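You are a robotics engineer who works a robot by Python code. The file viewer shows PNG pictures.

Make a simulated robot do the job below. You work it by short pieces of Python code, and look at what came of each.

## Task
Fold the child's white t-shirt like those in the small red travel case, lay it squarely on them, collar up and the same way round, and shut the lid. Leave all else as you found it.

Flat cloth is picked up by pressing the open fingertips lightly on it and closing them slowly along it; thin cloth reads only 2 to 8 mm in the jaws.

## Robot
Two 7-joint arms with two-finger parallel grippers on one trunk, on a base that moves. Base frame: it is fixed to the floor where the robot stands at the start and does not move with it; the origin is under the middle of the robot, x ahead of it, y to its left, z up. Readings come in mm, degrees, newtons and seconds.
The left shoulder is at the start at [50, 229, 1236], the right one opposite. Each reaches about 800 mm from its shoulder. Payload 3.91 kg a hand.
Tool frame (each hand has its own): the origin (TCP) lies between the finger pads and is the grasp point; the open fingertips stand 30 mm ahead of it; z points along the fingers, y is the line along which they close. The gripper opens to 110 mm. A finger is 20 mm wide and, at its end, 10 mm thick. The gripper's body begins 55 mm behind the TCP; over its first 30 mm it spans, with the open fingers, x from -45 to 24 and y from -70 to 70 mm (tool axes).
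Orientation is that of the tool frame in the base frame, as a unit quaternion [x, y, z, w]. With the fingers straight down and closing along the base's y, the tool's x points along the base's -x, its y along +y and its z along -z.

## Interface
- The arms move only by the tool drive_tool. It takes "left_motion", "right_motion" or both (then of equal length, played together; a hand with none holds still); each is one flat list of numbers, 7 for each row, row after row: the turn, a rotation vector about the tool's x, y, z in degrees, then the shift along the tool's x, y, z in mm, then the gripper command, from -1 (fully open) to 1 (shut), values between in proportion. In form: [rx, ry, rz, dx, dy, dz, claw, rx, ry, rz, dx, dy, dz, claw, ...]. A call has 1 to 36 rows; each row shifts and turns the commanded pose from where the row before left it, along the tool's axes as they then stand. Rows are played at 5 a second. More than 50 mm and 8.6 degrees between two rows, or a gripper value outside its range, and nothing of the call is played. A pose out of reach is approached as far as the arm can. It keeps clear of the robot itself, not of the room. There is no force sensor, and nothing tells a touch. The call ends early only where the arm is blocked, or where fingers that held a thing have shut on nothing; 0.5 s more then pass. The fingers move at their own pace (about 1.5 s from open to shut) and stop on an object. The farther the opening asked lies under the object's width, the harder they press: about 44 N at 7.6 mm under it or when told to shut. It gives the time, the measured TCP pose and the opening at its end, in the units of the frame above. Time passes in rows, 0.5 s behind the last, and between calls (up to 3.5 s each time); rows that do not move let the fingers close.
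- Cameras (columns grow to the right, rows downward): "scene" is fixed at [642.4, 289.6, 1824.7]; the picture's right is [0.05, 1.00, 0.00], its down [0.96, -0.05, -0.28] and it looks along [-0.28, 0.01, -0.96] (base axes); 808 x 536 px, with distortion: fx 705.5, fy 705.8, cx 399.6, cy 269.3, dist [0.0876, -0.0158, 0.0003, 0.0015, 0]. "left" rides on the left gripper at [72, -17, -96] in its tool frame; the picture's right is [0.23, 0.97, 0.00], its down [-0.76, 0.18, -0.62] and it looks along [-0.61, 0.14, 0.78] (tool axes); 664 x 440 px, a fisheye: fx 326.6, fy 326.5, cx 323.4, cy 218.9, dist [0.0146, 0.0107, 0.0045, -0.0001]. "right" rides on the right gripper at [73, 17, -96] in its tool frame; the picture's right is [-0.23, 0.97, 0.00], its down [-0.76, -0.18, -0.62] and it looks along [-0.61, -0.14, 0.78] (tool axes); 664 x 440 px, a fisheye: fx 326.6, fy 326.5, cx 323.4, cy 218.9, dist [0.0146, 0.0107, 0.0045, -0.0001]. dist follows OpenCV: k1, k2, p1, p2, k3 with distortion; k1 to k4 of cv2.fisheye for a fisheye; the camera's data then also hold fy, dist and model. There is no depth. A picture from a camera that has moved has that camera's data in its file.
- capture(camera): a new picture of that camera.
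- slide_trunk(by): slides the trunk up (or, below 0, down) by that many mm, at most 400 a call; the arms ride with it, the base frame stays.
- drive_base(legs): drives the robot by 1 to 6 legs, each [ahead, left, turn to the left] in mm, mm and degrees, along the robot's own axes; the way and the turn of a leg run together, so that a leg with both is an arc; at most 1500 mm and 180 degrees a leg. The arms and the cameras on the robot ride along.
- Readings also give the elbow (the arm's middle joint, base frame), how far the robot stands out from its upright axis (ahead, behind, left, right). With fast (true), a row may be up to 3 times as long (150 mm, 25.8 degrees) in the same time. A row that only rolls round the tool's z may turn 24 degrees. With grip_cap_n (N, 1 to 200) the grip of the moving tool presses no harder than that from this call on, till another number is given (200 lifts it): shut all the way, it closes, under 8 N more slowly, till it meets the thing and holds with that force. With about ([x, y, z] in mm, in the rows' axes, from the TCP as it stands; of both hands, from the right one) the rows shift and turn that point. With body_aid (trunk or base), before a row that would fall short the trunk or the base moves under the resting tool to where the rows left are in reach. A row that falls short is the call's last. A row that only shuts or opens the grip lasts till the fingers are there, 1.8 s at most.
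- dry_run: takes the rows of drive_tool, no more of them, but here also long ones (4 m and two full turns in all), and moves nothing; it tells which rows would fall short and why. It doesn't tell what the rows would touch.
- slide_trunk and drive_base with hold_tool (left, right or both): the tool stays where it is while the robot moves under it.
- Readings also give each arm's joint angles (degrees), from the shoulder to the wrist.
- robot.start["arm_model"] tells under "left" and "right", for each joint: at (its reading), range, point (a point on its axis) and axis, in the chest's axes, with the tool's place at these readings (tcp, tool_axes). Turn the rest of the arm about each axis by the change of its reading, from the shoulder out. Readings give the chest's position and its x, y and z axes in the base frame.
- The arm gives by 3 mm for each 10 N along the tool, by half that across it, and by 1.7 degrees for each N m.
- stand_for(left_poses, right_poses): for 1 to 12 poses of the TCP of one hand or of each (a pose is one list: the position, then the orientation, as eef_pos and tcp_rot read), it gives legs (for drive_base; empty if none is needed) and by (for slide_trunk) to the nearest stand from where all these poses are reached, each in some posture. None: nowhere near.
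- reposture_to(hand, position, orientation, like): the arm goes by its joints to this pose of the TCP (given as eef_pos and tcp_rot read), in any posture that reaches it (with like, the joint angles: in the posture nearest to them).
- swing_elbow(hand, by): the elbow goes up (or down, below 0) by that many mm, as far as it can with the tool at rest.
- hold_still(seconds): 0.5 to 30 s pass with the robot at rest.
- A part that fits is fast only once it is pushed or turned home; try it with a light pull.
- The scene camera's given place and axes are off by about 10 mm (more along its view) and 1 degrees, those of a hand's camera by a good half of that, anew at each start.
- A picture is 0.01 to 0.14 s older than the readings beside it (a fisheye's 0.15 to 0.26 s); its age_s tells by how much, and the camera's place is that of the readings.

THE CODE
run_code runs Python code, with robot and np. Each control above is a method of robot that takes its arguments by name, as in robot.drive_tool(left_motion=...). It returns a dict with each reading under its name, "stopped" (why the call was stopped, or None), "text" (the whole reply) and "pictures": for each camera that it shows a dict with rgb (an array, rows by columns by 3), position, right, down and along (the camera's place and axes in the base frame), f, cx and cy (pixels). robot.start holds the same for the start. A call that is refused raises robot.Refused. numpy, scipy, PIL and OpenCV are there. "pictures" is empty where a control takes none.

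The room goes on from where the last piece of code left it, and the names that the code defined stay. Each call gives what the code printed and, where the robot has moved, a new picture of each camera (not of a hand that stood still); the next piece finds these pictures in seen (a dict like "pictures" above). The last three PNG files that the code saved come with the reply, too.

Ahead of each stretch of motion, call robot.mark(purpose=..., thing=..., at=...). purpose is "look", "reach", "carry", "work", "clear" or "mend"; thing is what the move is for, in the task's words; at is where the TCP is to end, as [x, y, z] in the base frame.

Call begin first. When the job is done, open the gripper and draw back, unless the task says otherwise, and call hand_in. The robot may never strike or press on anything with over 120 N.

Request:
begin()

```text
The code runs in /workdir/runs/start0.
t: 0.0
left_eef_pos: [323.8, 399.4, 1144.4]
left_tcp_rot: [0.0, 1.0, 0.001, 0.004]
left_grip_width: 110.0
left_joint angles: [13.2, 97.3, 2.4, 120.9, 104.0, -99.2, 31.3]
left_elbow: [60.1, 535.9, 1279.9]
right_eef_pos: [350.8, 48.7, 1223.5]
right_tcp_rot: [-0.002, 1.0, -0.001, -0.004]
right_grip_width: 110.0
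right_joint angles: [114.7, 7.1, -83.7, 93.5, -64.4, 97.3, -90.7]
right_elbow: [331.0, -248.0, 1368.0]
trunk travel left (down, up): [-456.0, 47.0]
robot x, y, heading: [-0.6, -1.3, -0.1]
stands out: [400.0, 300.0, 600.0, 300.0]
chest position: [0.1, 0.0, 1235.9]
chest axes: [[1.0, 0.0, 0.0], [0.0, 1.0, 0.0], [0.0, 0.0, 1.0]]
at 0 s; pictures: scene, right, left
```

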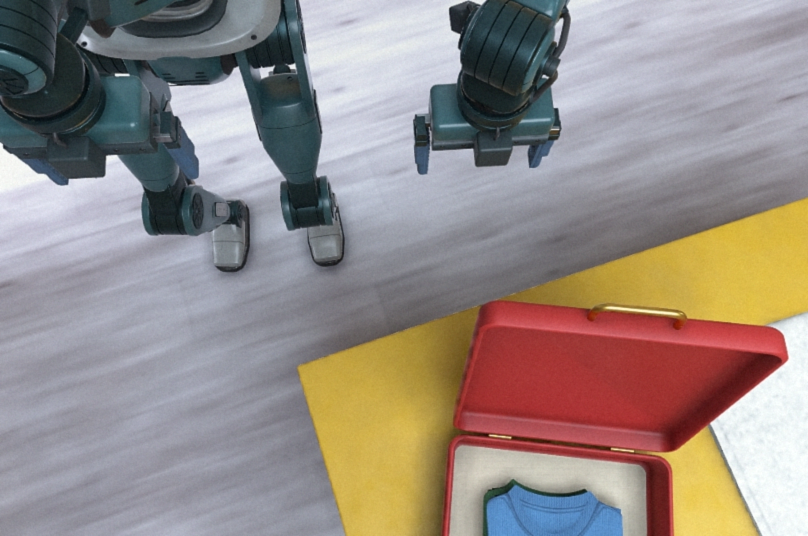

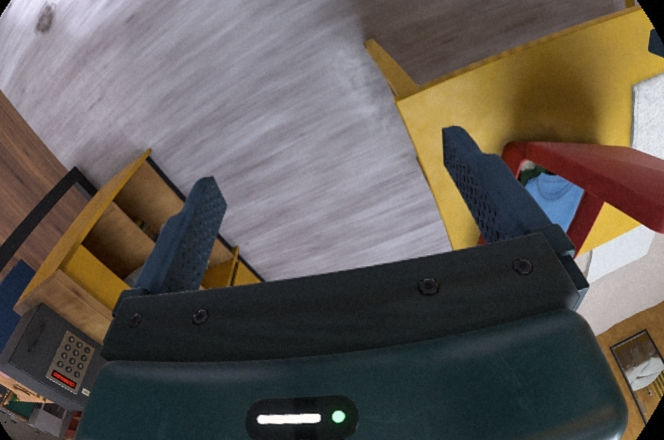

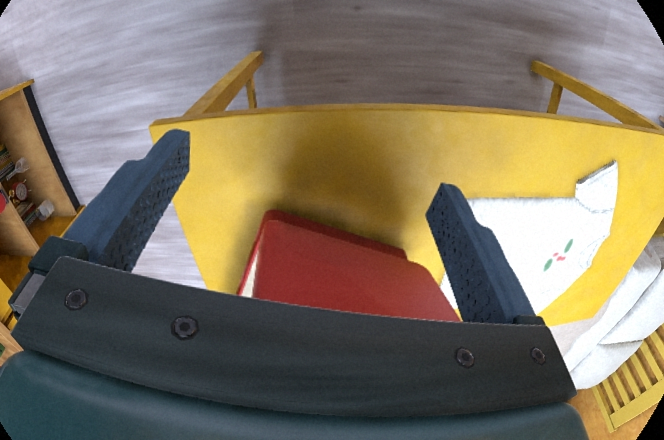

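```python
import numpy as np, cv2, json
from PIL import Image
S=robot.start
for k,v in S.items():
    if k not in('pictures','text'): print(k, v)
for c,p in S['pictures'].items():
    print(c,{k:(v if k!='rgb' else v.shape) for k,v in p.items()})
    Image.fromarray(p['rgb']).resize((p['rgb'].shape[1]*2,p['rgb'].shape[0]*2),Image.LANCZOS).save(f's_{c}.png')
print([m for m in dir(robot) if not m.startswith('_')])
```

```text
stopped None
t 0.0
left_eef_pos [323.8, 399.4, 1144.4]
left_tcp_rot [0.0, 1.0, 0.001, 0.004]
left_grip_width 110.0
left_joint angles [13.2, 97.3, 2.4, 120.9, 104.0, -99.2, 31.3]
left_elbow [60.1, 535.9, 1279.9]
right_eef_pos [350.8, 48.7, 1223.5]
right_tcp_rot [-0.002, 1.0, -0.001, -0.004]
right_grip_width 110.0
right_joint angles [114.7, 7.1, -83.7, 93.5, -64.4, 97.3, -90.7]
right_elbow [331.0, -248.0, 1368.0]
trunk travel left (down, up) [-456.0, 47.0]
robot x, y, heading [-0.6, -1.3, -0.1]
stands out [400.0, 300.0, 600.0, 300.0]
chest position [0.1, 0.0, 1235.9]
chest axes [[1.0, 0.0, 0.0], [0.0, 1.0, 0.0], [0.0, 0.0, 1.0]]
arm_model {'left': {'at': [13.17, 97.28, 2.37, 120.88, 103.98, -99.2, 31.35], 'range': [[-66.0, 170.0], [-23.0, 147.0], [-147.0, 147.0], [2.0, 144.0], [-164.0, 164.0], [-115.0, 115.0], [-172.0, 172.0]], 'point': [[50.0, 164.6, 0.0], [50.0, 229.0, 0.0], [47.3, 321.2, 11.5], [60.3, 536.4, 43.6], [150.5, 504.1, 64.5], [322.2, 399.3, 98.4], [322.7, 399.4, 43.4]], 'axis': [[0.0, -1.0, 0.0], [0.9737, 0.0, 0.2278], [0.0289, -0.9919, -0.1235], [0.266, 0.1267, -0.9556], [-0.8418, 0.5136, -0.1663], [-0.5201, -0.8541, -0.0052], [-0.0082, -0.001, 1.0]], 'slides': [False, False, False, False, False, False, False], 'tcp': [323.8, 399.5, -91.6], 'tool_axes': [[-1.0, -0.0001, -0.0082], [-0.0001, 1.0, 0.001], [0.0082, 0.001, -1.0]]}, 'right': {'at':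 [114.68, 7.11, -83.71, 93.53, -64.37, 97.27, -90.7], 'range': [[-66.0, 170.0], [-23.0, 147.0], [-147.0, 147.0], [2.0, 144.0], [-164.0, 164.0], [-115.0, 115.0], [-172.0, 172.0]], 'point': [[50.0, -164.6, 0.0], [50.0, -229.0, 0.0], [133.9, -240.5, 38.5], [330.8, -247.6, 131.5], [349.9, -153.6, 152.0], [352.0, 48.7, 177.5], [351.6, 48.7, 122.5]], 'axis': [[0.0, -1.0, 0.0], [0.4176, 0.0, -0.9086], [0.9017, -0.1237, 0.4144], [-0.4274, -0.1088, 0.8975], [0.0103, 0.9921, 0.1251], [-0.9999, 0.0096, 0.0068], [-0.0069, -0.0014, -1.0]], 'slides': [False, False, False, False, False, False, False], 'tcp': [350.7, 48.5, -12.5], 'tool_axes': [[-1.0, -0.0027, 0.0069], [-0.0027, 1.0, -0.0013], [-0.0069, -0.0014, -1.0]]}}
scene {'position': array([ 642.4,  289.6, 1824.7]), 'right': array([0.0481, 0.9988, 0.    ]), 'down': array([ 0.9594, -0.0462, -0.2783]), 'along': array([-0.278 ,  0.0134, -0.9605]), 'f': 705.5, 'cx': 399.6, 'cy': 269.3, 'fy': 705.8, 'dist': array([ 0.0876, -0.0158,  0.0003,  0.0015,  0.    ]), 'model': 'radial', 'age_s': 0.104, 'rgb': (536, 808, 3)}
right {'position': array([ 278.3,   65.5, 1319.8]), 'right': array([ 0.2252,  0.9743, -0.0038]), 'down': array([ 0.7662, -0.1747,  0.6183]), 'along': array([ 0.6018, -0.1422, -0.7859]), 'f': 326.6, 'cx': 323.4, 'cy': 218.9, 'fy': 326.5, 'dist': array([ 0.0146,  0.0107,  0.0045, -0.0001]), 'model': 'fisheye', 'age_s': 0.167, 'rgb': (440, 664, 3)}
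left {'position': array([ 249.7,  382.8, 1241. ]), 'right': array([-0.2263,  0.974 , -0.0017]), 'down': array([0.7567, 0.1769, 0.6293]), 'along': array([ 0.6133,  0.1412, -0.7771]), 'f': 326.6, 'cx': 323.4, 'cy': 218.9, 'fy': 326.5, 'dist': array([ 0.0146,  0.0107,  0.0045, -0.0001]), 'model': 'fisheye', 'age_s': 0.257, 'rgb': (440, 664, 3)}
['Refused', 'start']
at 0 s; pictures: s_scene.png, s_right.png, s_left.png
```

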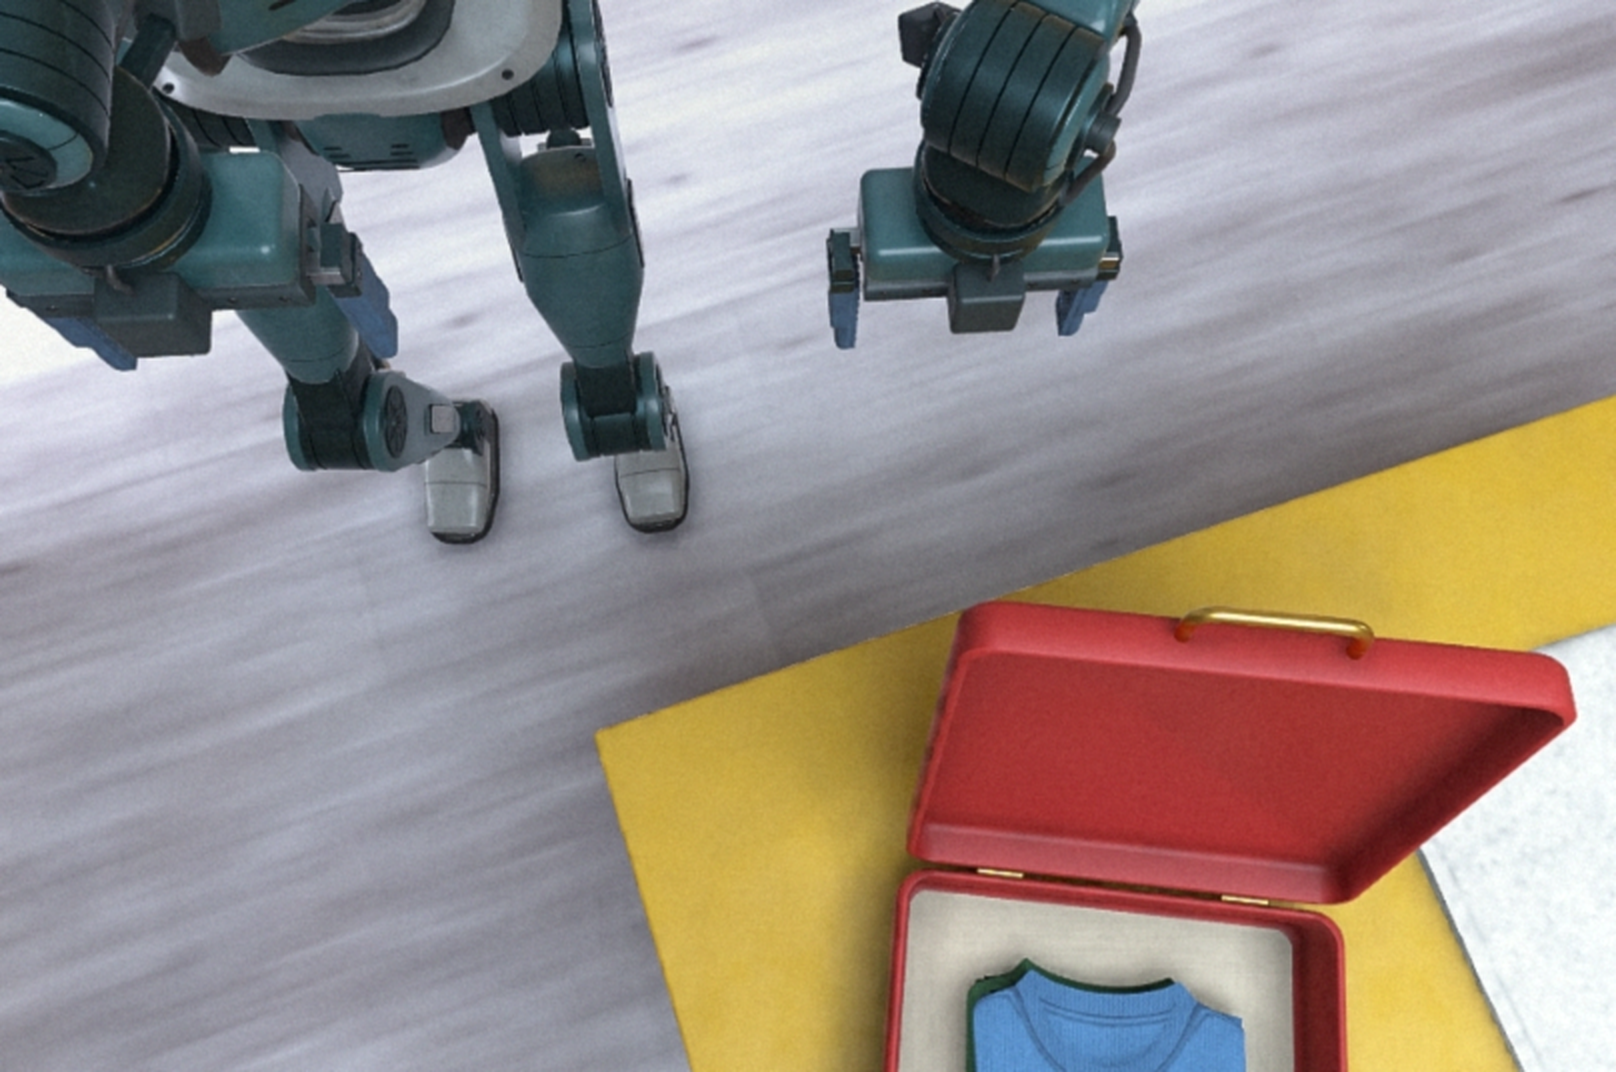

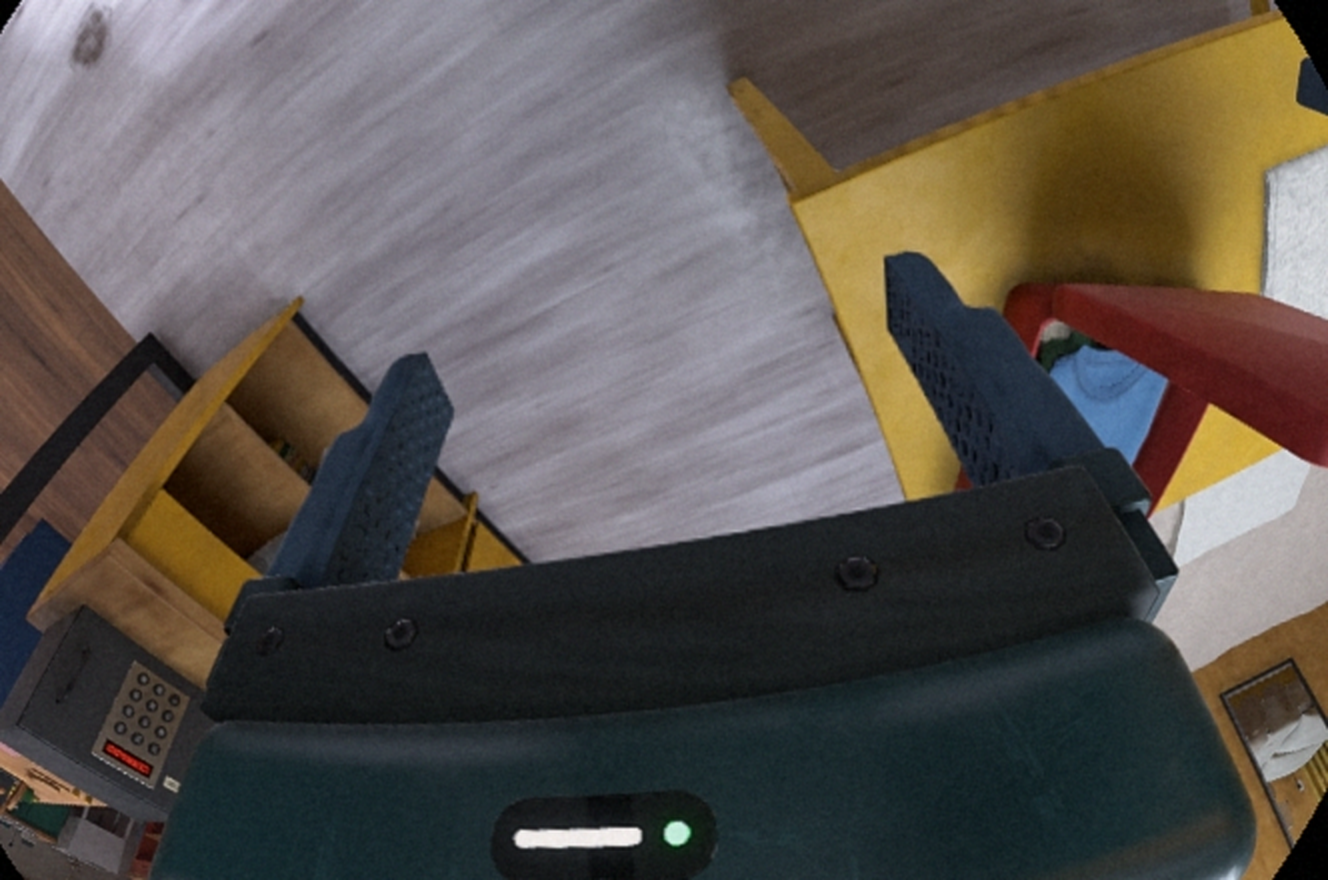

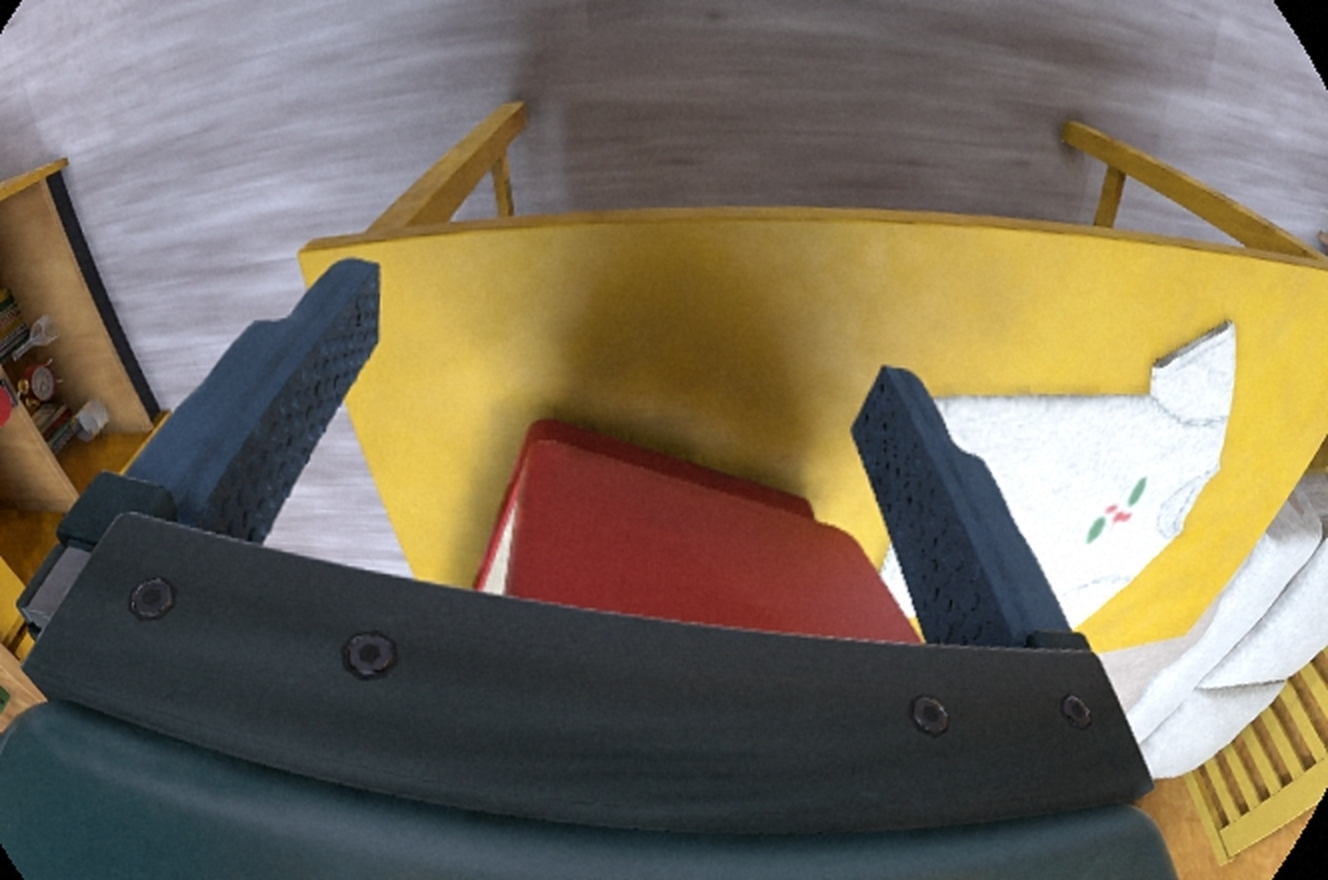

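```python
from scipy.spatial.transform import Rotation as Rot
def KD(p):
    K=np.array([[p['f'],0,p['cx']],[0,p.get('fy',p['f']),p['cy']],[0,0,1.]])
    return K,np.array(p['dist'],float)
def Rc(p):
    M=np.array([p['right'],p['down'],p['along']],float)
    U,_,Vt=np.linalg.svd(M); return U@Vt
def rays(p,uv):
    uv=np.array(uv,float).reshape(-1,1,2);K,D=KD(p)
    if p['model']=='fisheye':
        xy=(uv.reshape(-1,2)-[K[0,2],K[1,2]])/[K[0,0],K[1,1]]
        td=np.linalg.norm(xy,axis=1); th=td.copy()
        for _ in range(20):
            f=th*(1+D[0]*th**2+D[1]*th**4+D[2]*th**6+D[3]*th**8)-td
            df=1+3*D[0]*th**2+5*D[1]*th**4+7*D[2]*th**6+9*D[3]*th**8
            th-=f/df
        d=np.c_[xy/np.maximum(td,1e-9)[:,None]*np.sin(th)[:,None],np.cos(th)]
    else:
        n=cv2.undistortPoints(uv,K,D).reshape(-1,2); d=np.c_[n,np.ones(len(n))]
    d=d@Rc(p); return d/np.linalg.norm(d,axis=1)[:,None]
def proj(p,X):
    X=np.array(X,float).reshape(-1,3);K,D=KD(p)
    c=(X-p['position'])@Rc(p).T
    if p['model']=='fisheye':
        r=np.hypot(c[:,0],c[:,1]);th=np.arctan2(r,c[:,2])
        td=th*(1+D[0]*th**2+D[1]*th**4+D[2]*th**6+D[3]*th**8)
        xy=c[:,:2]/np.maximum(r,1e-9)[:,None]*td[:,None]
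        xy[th>1.6]=1e3
    else:
        x=c[:,0]/c[:,2];y=c[:,1]/c[:,2];r2=x*x+y*y
        k=1+D[0]*r2+D[1]*r2**2+D[4]*r2**3
        xy=np.c_[x*k+2*D[2]*x*y+D[3]*(r2+2*x*x),y*k+D[2]*(r2+2*y*y)+2*D[3]*x*y]
        xy[(c[:,2]<=0)|(r2>2)]=1e3
    return xy*[K[0,0],K[1,1]]+[K[0,2],K[1,2]]
def onz(p,uv,z):
    d=rays(p,uv);o=np.array(p['position'],float)
    return o+d*((z-o[2])/d[:,2])[:,None]
def tri(*obs):
    A=np.zeros((3,3));b=np.zeros(3);L=[]
    for p,uv in obs:
        d=rays(p,uv)[0];o=np.array(p['position'],float);M=np.eye(3)-np.outer(d,d);A+=M;b+=M@o;L.append((M,o))
    X=np.linalg.solve(A,b);return X.round(1),[round(float(np.linalg.norm(M@(X-o))),1) for M,o in L]
P0=S['pictures']
sc,lf,rt=P0['scene'],P0['left'],P0['right']
print('table corner',tri((sc,(298.5,367.5)),(lf,(150,126)),(rt,(396,102))))
print(tri((sc,(298.5,367.5)),(lf,(150,126))),tri((sc,(298.5,367.5)),(rt,(396,102))))
print('leg foot',tri((lf,(260,52)),(rt,(368,41))))
```

```text
table corner (array([481.1, 147.4, 777.6]), [2.2, 7.1, 9.0])
(array([484.8, 149. , 785.4]), [0.7, 0.7]) (array([479.2, 147.4, 759.9]), [2.8, 2.8])
leg foot (array([488.8, 196.1,   5. ]), [16.5, 16.5])
at 0 s; pictures: none, as the robot has not moved
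```

```python
from PIL import ImageDraw
def top(p,z,xr,yr,s=1.0,grid=100,name=None):
    # image: up = +x, left = +y
    H=int((xr[1]-xr[0])*s);W=int((yr[1]-yr[0])*s)
    xs=xr[1]-(np.arange(H)+.5)/s; ys=yr[1]-(np.arange(W)+.5)/s
    X,Y=np.meshgrid(xs,ys,indexing='ij')
    uv=proj(p,np.c_[X.ravel(),Y.ravel(),np.full(X.size,z)]).astype(np.float32)
    im=cv2.remap(p['rgb'],uv[:,0].reshape(H,W),uv[:,1].reshape(H,W),cv2.INTER_CUBIC)
    I=Image.fromarray(im);d=ImageDraw.Draw(I,'RGBA')
    if grid:
        for x in np.arange(np.ceil(xr[0]/grid)*grid,xr[1],grid):
            v=(xr[1]-x)*s;d.line([(0,v),(W,v)],fill=(0,0,255,70));d.text((2,v),str(int(x)),fill=(255,0,255,255))
        for y in np.arange(np.ceil(yr[0]/grid)*grid,yr[1],grid):
            u=(yr[1]-y)*s;d.line([(u,0),(u,H)],fill=(0,0,255,70));d.text((u+2,2),str(int(y)),fill=(255,0,255,255))
    if name:I.save(name)
    return I
for c in P0: top(P0[c],775,(100,1300),(0,1600),0.8,name=f't_{c}.png')
```

```text
at 0 s; pictures: t_scene.png, t_right.png, t_left.png
```

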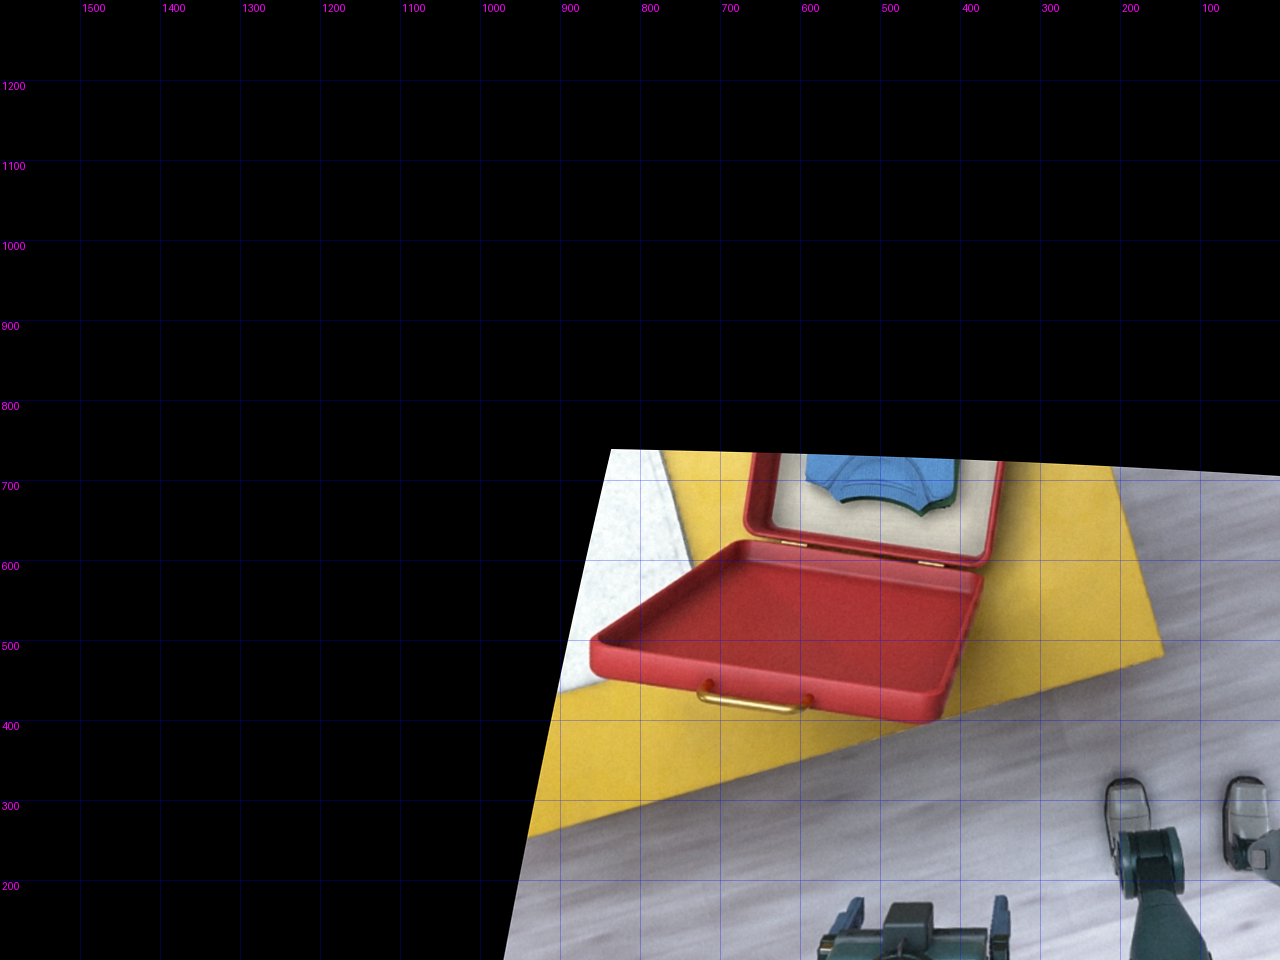

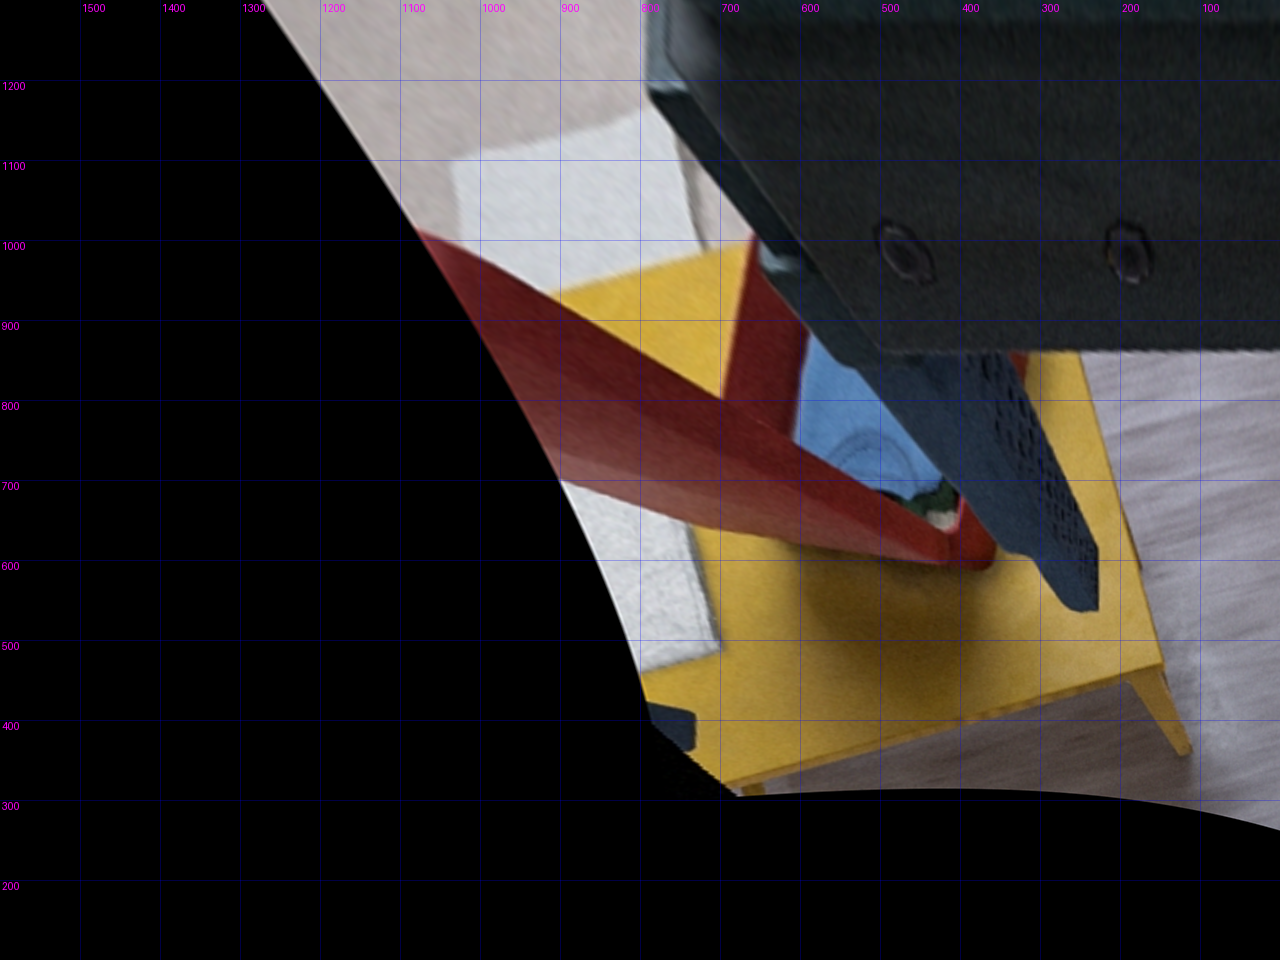

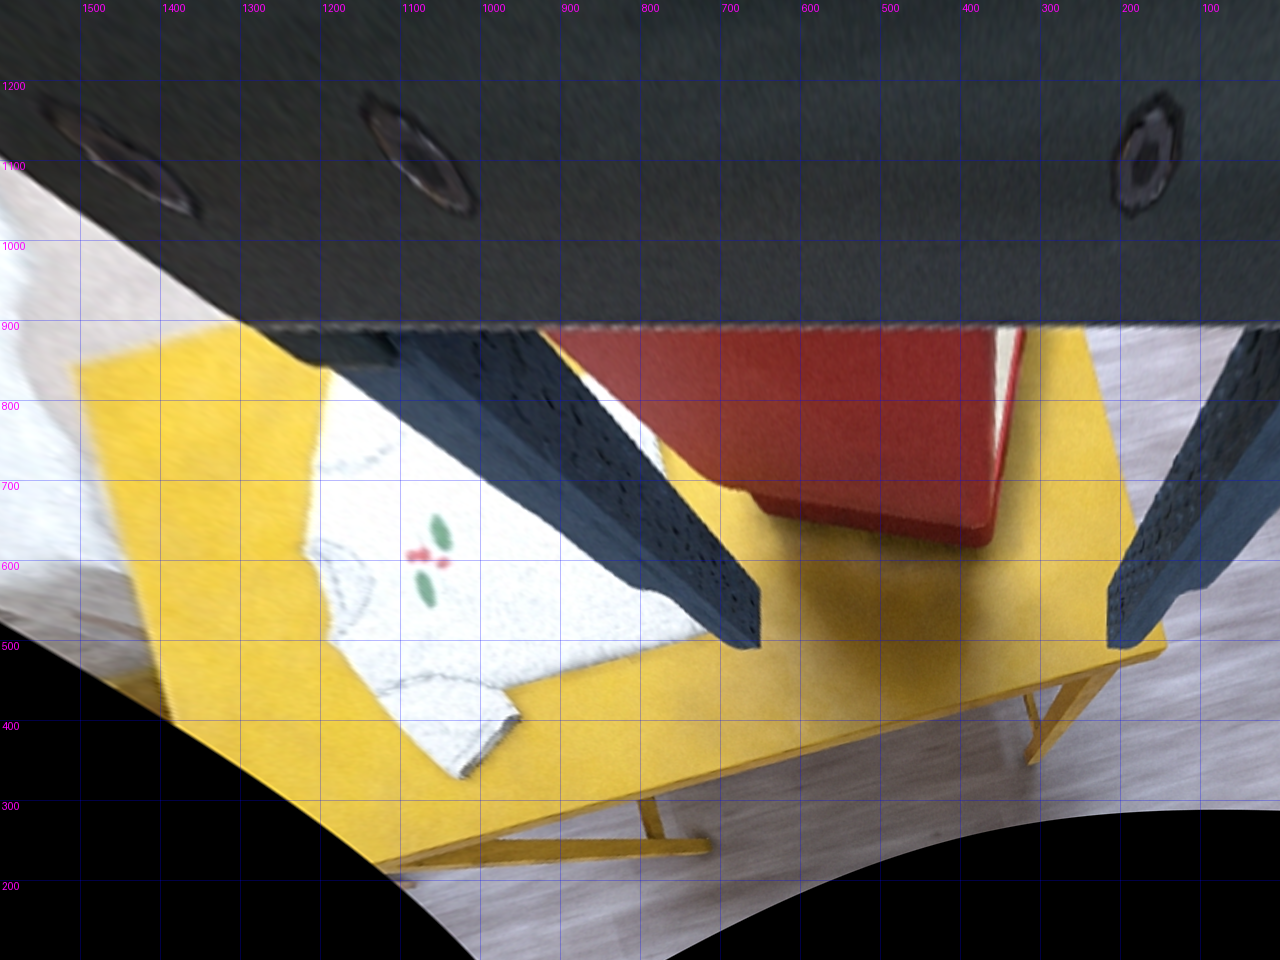

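```python
AM=S['arm_model']
def fk(hand,q,full=False):
    m=AM[hand];R=np.eye(3);t=np.zeros(3);pts=[];axs=[]
    for i in range(7):
        a=np.array(m['axis'][i],float);a/=np.linalg.norm(a);p=np.array(m['point'][i],float)
        pts.append(R@p+t);axs.append(R@a)
        Ri=Rot.from_rotvec(a*np.radians(q[i]-m['at'][i])).as_matrix()
        t=R@(p-Ri@p)+t;R=R@Ri
    T=R@np.array(m['tcp'])+t;A=R@np.array(m['tool_axes']).T
    return (T,A,np.array(pts),np.array(axs)) if full else (T,A)
for h in('left','right'):
    T,A,pts,ax=fk(h,AM[h]['at'],True);print(h,np.linalg.norm(pts[3]-pts[1]),np.linalg.norm(pts[5]-pts[3]),np.linalg.norm(T-pts[5]))
    print(Rot.from_quat(S[h+'_tcp_rot']).as_matrix().round(3),A.round(3))
    T,A,pts,ax=fk(h,[0]*7,True);print(T.round(),A.round(2),pts.round(),ax.round(2))
# table edges
e=onz(sc,[(298.5,367.5),(400,333),(470,309),(600,268),(806,199)],775);print(e.round(),np.degrees(np.arctan2(-(e[-1]-e[0])[0],(e[-1]-e[0])[1])))
e=onz(sc,[(298.5,367.5),(345,534)],775);print(e.round(),np.degrees(np.arctan2((e[-1]-e[0])[1],(e[-1]-e[0])[0])))
e=onz(lf,[(150,126),(400,111),(600,124),(660,133)],775);print(e.round(),np.degrees(np.arctan2(-(e[-1]-e[0])[0],(e[-1]-e[0])[1])))
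for z in (750,850,950,1100,1200): print(z,onz(sc,[(185,85),(170,58)],z).round())
```

```text
left 310.6474046246001 300.65106020102434 190.0068419820718
[[-1.    -0.     0.008]
 [ 0.     1.     0.002]
 [-0.008  0.002 -1.   ]] [[-1.    -0.     0.008]
 [-0.     1.     0.001]
 [-0.008  0.001 -1.   ]]
[  50.  229. -800.] [[-1.  0. -0.]
 [ 0.  1.  0.]
 [ 0.  0. -1.]] [[  50.  165.    0.]
 [  50.  229.    0.]
 [  50.  229.  -93.]
 [  70.  229. -310.]
 [  50.  229. -406.]
 [  50.  229. -610.]
 [  50.  229. -665.]] [[ 0. -1.  0.]
 [ 1.  0. -0.]
 [ 0. -0.  1.]
 [-0. -1. -0.]
 [ 0. -0.  1.]
 [-0. -1. -0.]
 [ 0. -0.  1.]]
right 310.6233249451818 300.597954084854 190.00455257703697
[[-1.    -0.004 -0.008]
 [-0.004  1.    -0.002]
 [ 0.008 -0.002 -1.   ]] [[-1.    -0.003 -0.007]
 [-0.003  1.    -0.001]
 [ 0.007 -0.001 -1.   ]]
[  50. -229. -800.] [[-1. -0.  0.]
 [-0.  1.  0.]
 [-0.  0. -1.]] [[  50. -165.    0.]
 [  50. -229.    0.]
 [  50. -229.  -93.]
 [  70. -229. -310.]
 [  50. -229. -406.]
 [  50. -229. -610.]
 [  50. -229. -665.]] [[ 0. -1.  0.]
 [-1.  0. -0.]
 [ 0.  0. -1.]
 [-0. -1. -0.]
 [ 0.  0. -1.]
 [ 0. -1. -0.]
 [ 0.  0. -1.]]
[[483. 147. 775.]
 [439. 300. 775.]
 [407. 408. 775.]
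 [351. 612. 775.]
 [255. 938. 775.]] 16.031969683568416
[[483. 147. 775.]
 [715. 210. 775.]] 15.2645015768401
[[ 490.  144.  775.]
 [ 387.  533.  775.]
 [ 277.  920.  775.]
 [ 221. 1118.  775.]] 15.450595725061921
750 [[-11. -43. 750.]
 [-63. -70. 750.]]
850 [[ 50. -12. 850.]
 [  3. -36. 850.]]
950 [[111.  19. 950.]
 [ 68.  -3. 950.]]
1100 [[ 202.   65. 1100.]
 [ 167.   47. 1100.]]
1200 [[ 263.   96. 1200.]
 [ 232.   81. 1200.]]
at 0 s; pictures: none, as the robot has not moved
```

```python
TH=np.radians(15.6);O=np.array([484.,147.,0])
RT=Rot.from_euler('z',TH).as_matrix()
def T2W(p): return np.array(p,float)@RT.T+O
def W2T(p): return (np.array(p,float)-O)@RT
def camT(p):
    q=dict(p);q['position']=W2T(p['position'])
    for k in('right','down','along'):q[k]=np.array(p[k])@RT
    return q
def arc_leg(st,a,b,hd):
    x,y,h=st['robot x, y, heading'];h=np.radians(h)
    w=T2W([a,b,0])[:2]-[x,y];c,s=np.cos(h),np.sin(h);d=np.array([c*w[0]+s*w[1],-s*w[0]+c*w[1]])
    th=(TH+np.radians(hd)-h+np.pi)%(2*np.pi)-np.pi
    V=np.eye(2) if abs(th)<1e-6 else np.array([[np.sin(th),-(1-np.cos(th))],[1-np.cos(th),np.sin(th)]])/th
    l=np.linalg.solve(V,d);return [round(float(l[0]),1),round(float(l[1]),1),round(float(np.degrees(th)),2)]
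def show(r):
    print('stopped:',r['stopped'],'t',r['t'])
    for h in('left','right'):
        R=RT.T@Rot.from_quat(r[h+'_tcp_rot']).as_matrix()
        print(h,'T',W2T(r[h+'_eef_pos']).round(1),'x',R[:,0].round(2),'z',R[:,2].round(2),'grip',r[h+'_grip_width'],'q',r[h+'_joint angles'],'elb',W2T(r[h+'_elbow']).round())
    x,y,h=r['robot x, y, heading'];print('base T',W2T([x,y,0]).round(),round(h-np.degrees(TH),1),'chest z',r['chest position'][2],r['trunk travel left (down, up)'])
leg=arc_leg(S,-215,850,0);print(leg)
robot.mark(purpose='reach',thing="child's white t-shirt",at=T2W([110,1250,1144]).round().tolist())
st=robot.drive_base(legs=[leg]);show(st);print(st['text'])
```

```text
[171.6, 897.1, 15.7]
stopped: None t 8.1
left T [  99.4 1256.9 1144. ] x [-1.   -0.01 -0.01] z [ 0.01  0.   -1.  ] grip 110.0 q [13.2, 97.3, 2.4, 120.9, 104.0, -99.2, 31.3] elb [-166. 1390. 1280.]
right T [ 130.3  906.  1223.4] x [-1.   -0.01  0.01] z [-0.01 -0.   -1.  ] grip 110.0 q [114.7, 7.1, -83.7, 93.5, -64.4, 97.3, -90.7] elb [ 113.  609. 1368.]
base T [-223.  851.    0.] 0.9 chest z 1236.1 [-456.0, 47.0]
t: 8.1
left_eef_pos: [241.7, 1384.3, 1144.0]
left_tcp_rot: [-0.142, 0.99, 0.001, 0.004]
left_grip_width: 110.0
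left_joint angles: [13.2, 97.3, 2.4, 120.9, 104.0, -99.2, 31.3]
left_elbow: [-50.0, 1441.0, 1279.9]
right_eef_pos: [365.8, 1054.7, 1223.4]
right_tcp_rot: [-0.143, 0.99, -0.001, -0.004]
right_grip_width: 110.0
right_joint angles: [114.7, 7.1, -83.7, 93.5, -64.4, 97.3, -90.7]
right_elbow: [429.0, 763.9, 1368.1]
trunk travel left (down, up): [-456.0, 47.0]
robot x, y, heading: [40.3, 906.8, 16.5]
stands out: [400.0, 300.0, 600.0, 300.0]
chest position: [42.7, 909.8, 1236.1]
chest axes: [[0.96, 0.28, -0.0003], [-0.28, 0.96, -0.0007], [0.0001, 0.0008, 1.0]]
at 8 s; pictures: scene, right, left
```

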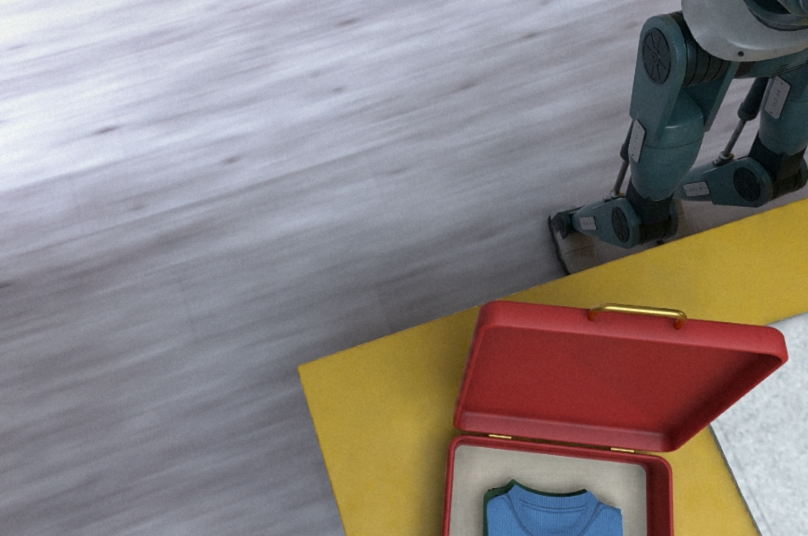

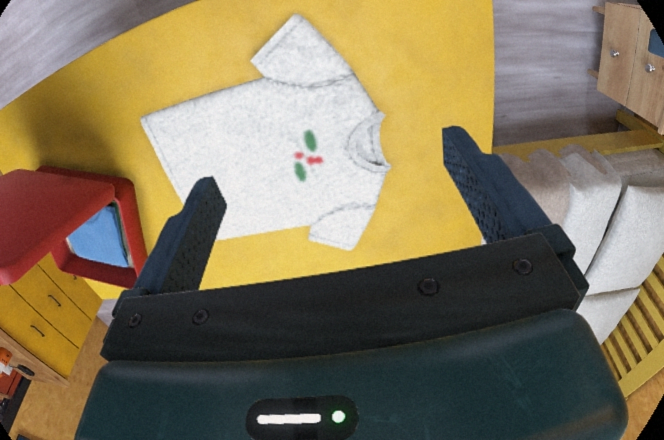

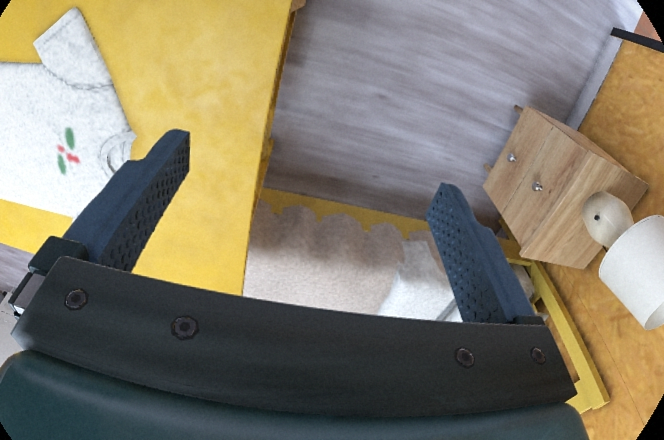

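```python
P1={k:camT(v) for k,v in seen.items()}
P0T={k:camT(v) for k,v in P0.items()}
def crop(p,box,s,name,grid=20):
    im=Image.fromarray(p['rgb']).crop(box).resize((int((box[2]-box[0])*s),int((box[3]-box[1])*s)),Image.BICUBIC)
    d=ImageDraw.Draw(im,'RGBA')
    if grid:
        for x in range((box[0]//grid+1)*grid,box[2],grid):
            u=(x-box[0]+.5)*s;d.line([(u,0),(u,8)],fill=(255,0,255,255));d.text((u+2,8),str(x),fill=(255,0,255,255))
        for y in range((box[1]//grid+1)*grid,box[3],grid):
            v=(y-box[1]+.5)*s;d.line([(0,v),(8,v)],fill=(255,0,255,255));d.text((10,v-5),str(y),fill=(255,0,255,255))
    im.save(name);return im
def avg(cam,n=6):
    ps=[robot.capture(camera=cam)['pictures'][cam] for _ in range(n)]
    p=dict(ps[-1]);p['rgb']=np.mean([q['rgb'].astype(float) for q in ps],0).round().astype(np.uint8);return camT(p)
P1['right']=avg('right');P1['left']=avg('left')
crop(P1['right'],(0,0,420,320),3.6,'a.png')
top(P1['right'],775,(-50,800),(100,1350),1.1,name='b.png')
top(P1['left'],775,(-50,800),(100,1350),1.1,name='c.png')
```

```text
at 8 s; pictures: a.png, b.png, c.png
```

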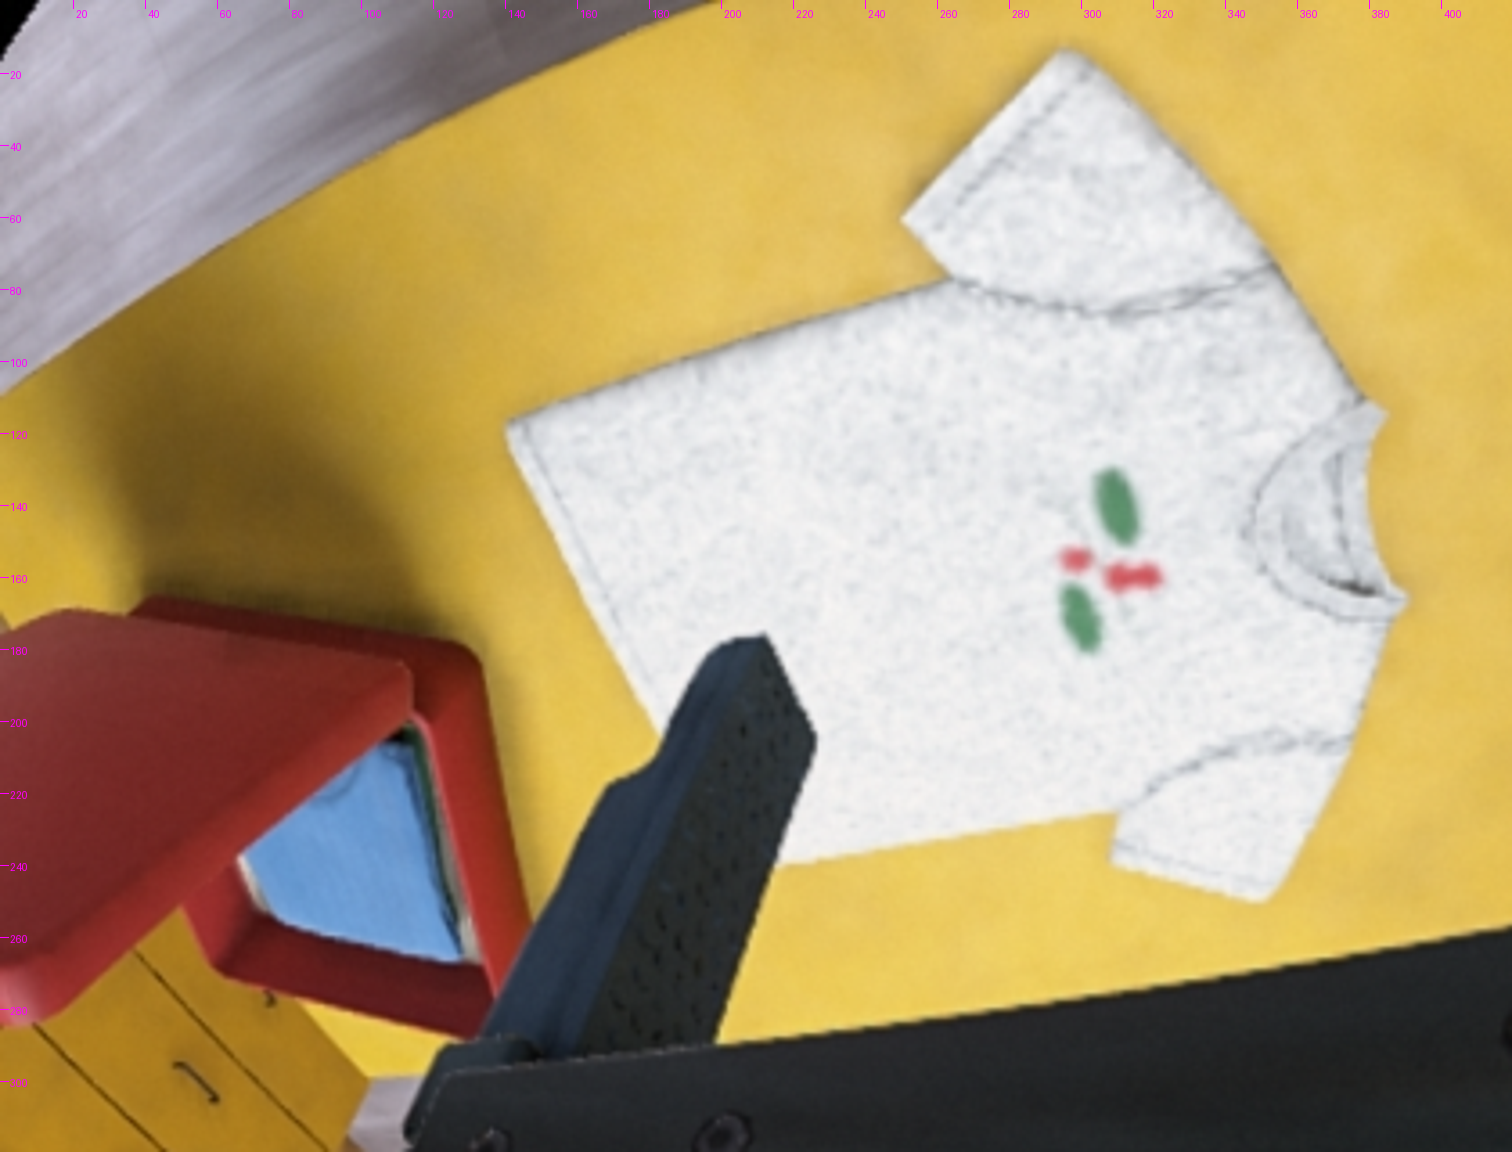

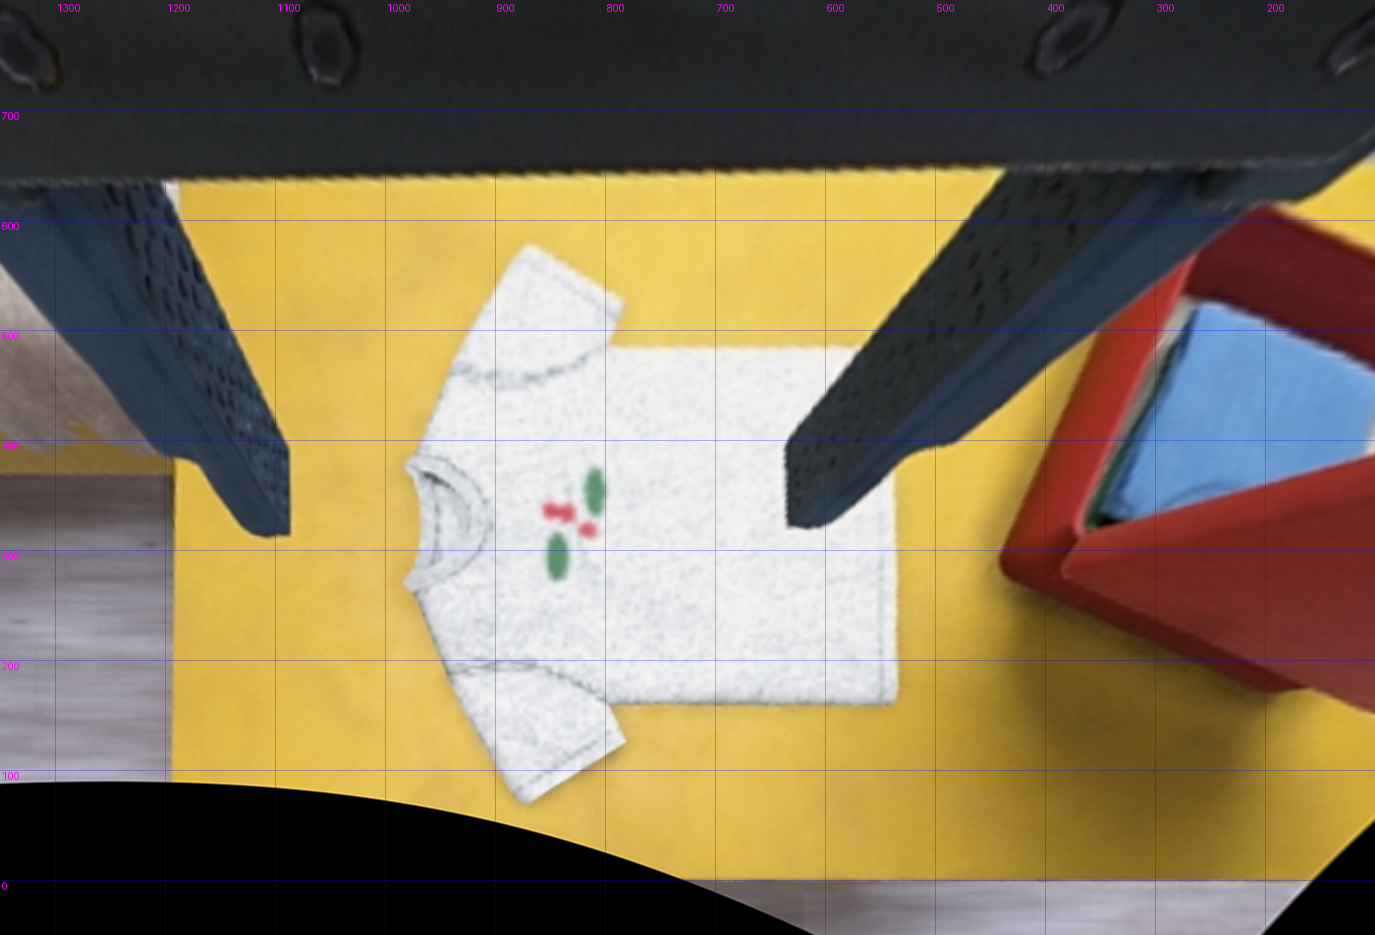

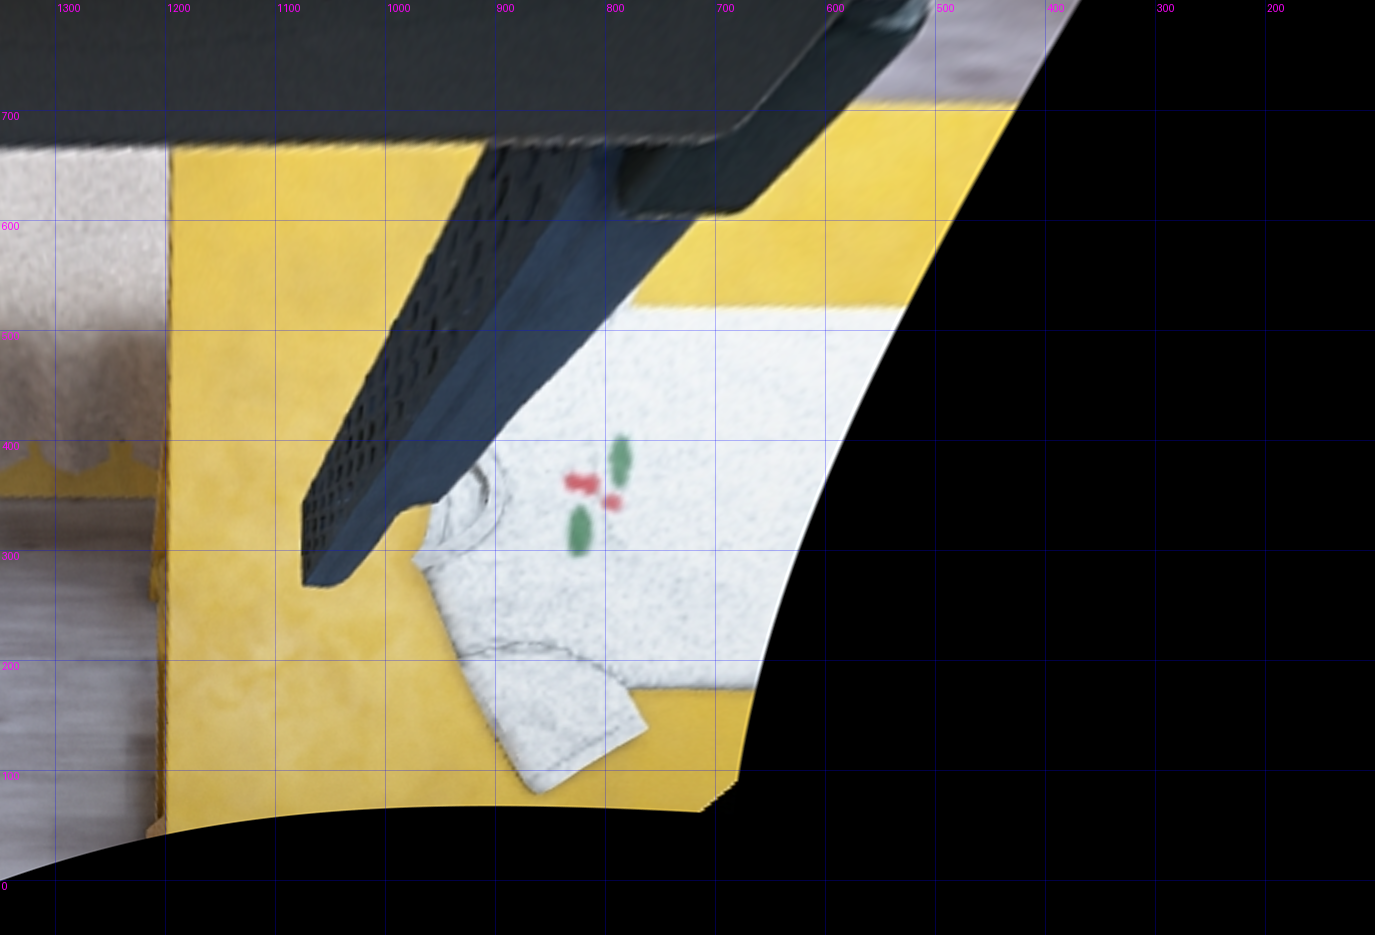

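```python
crop(P1['left'],(0,0,320,240),4.5,'a.png')
crop(P0T['left'],(400,100,664,340),4.5,'b.png')
P0T['scene']=avg('scene')
crop(P0T['scene'],(430,280,808,536),4,'c.png')
```

```text
at 8 s; pictures: a.png, b.png, c.png
```

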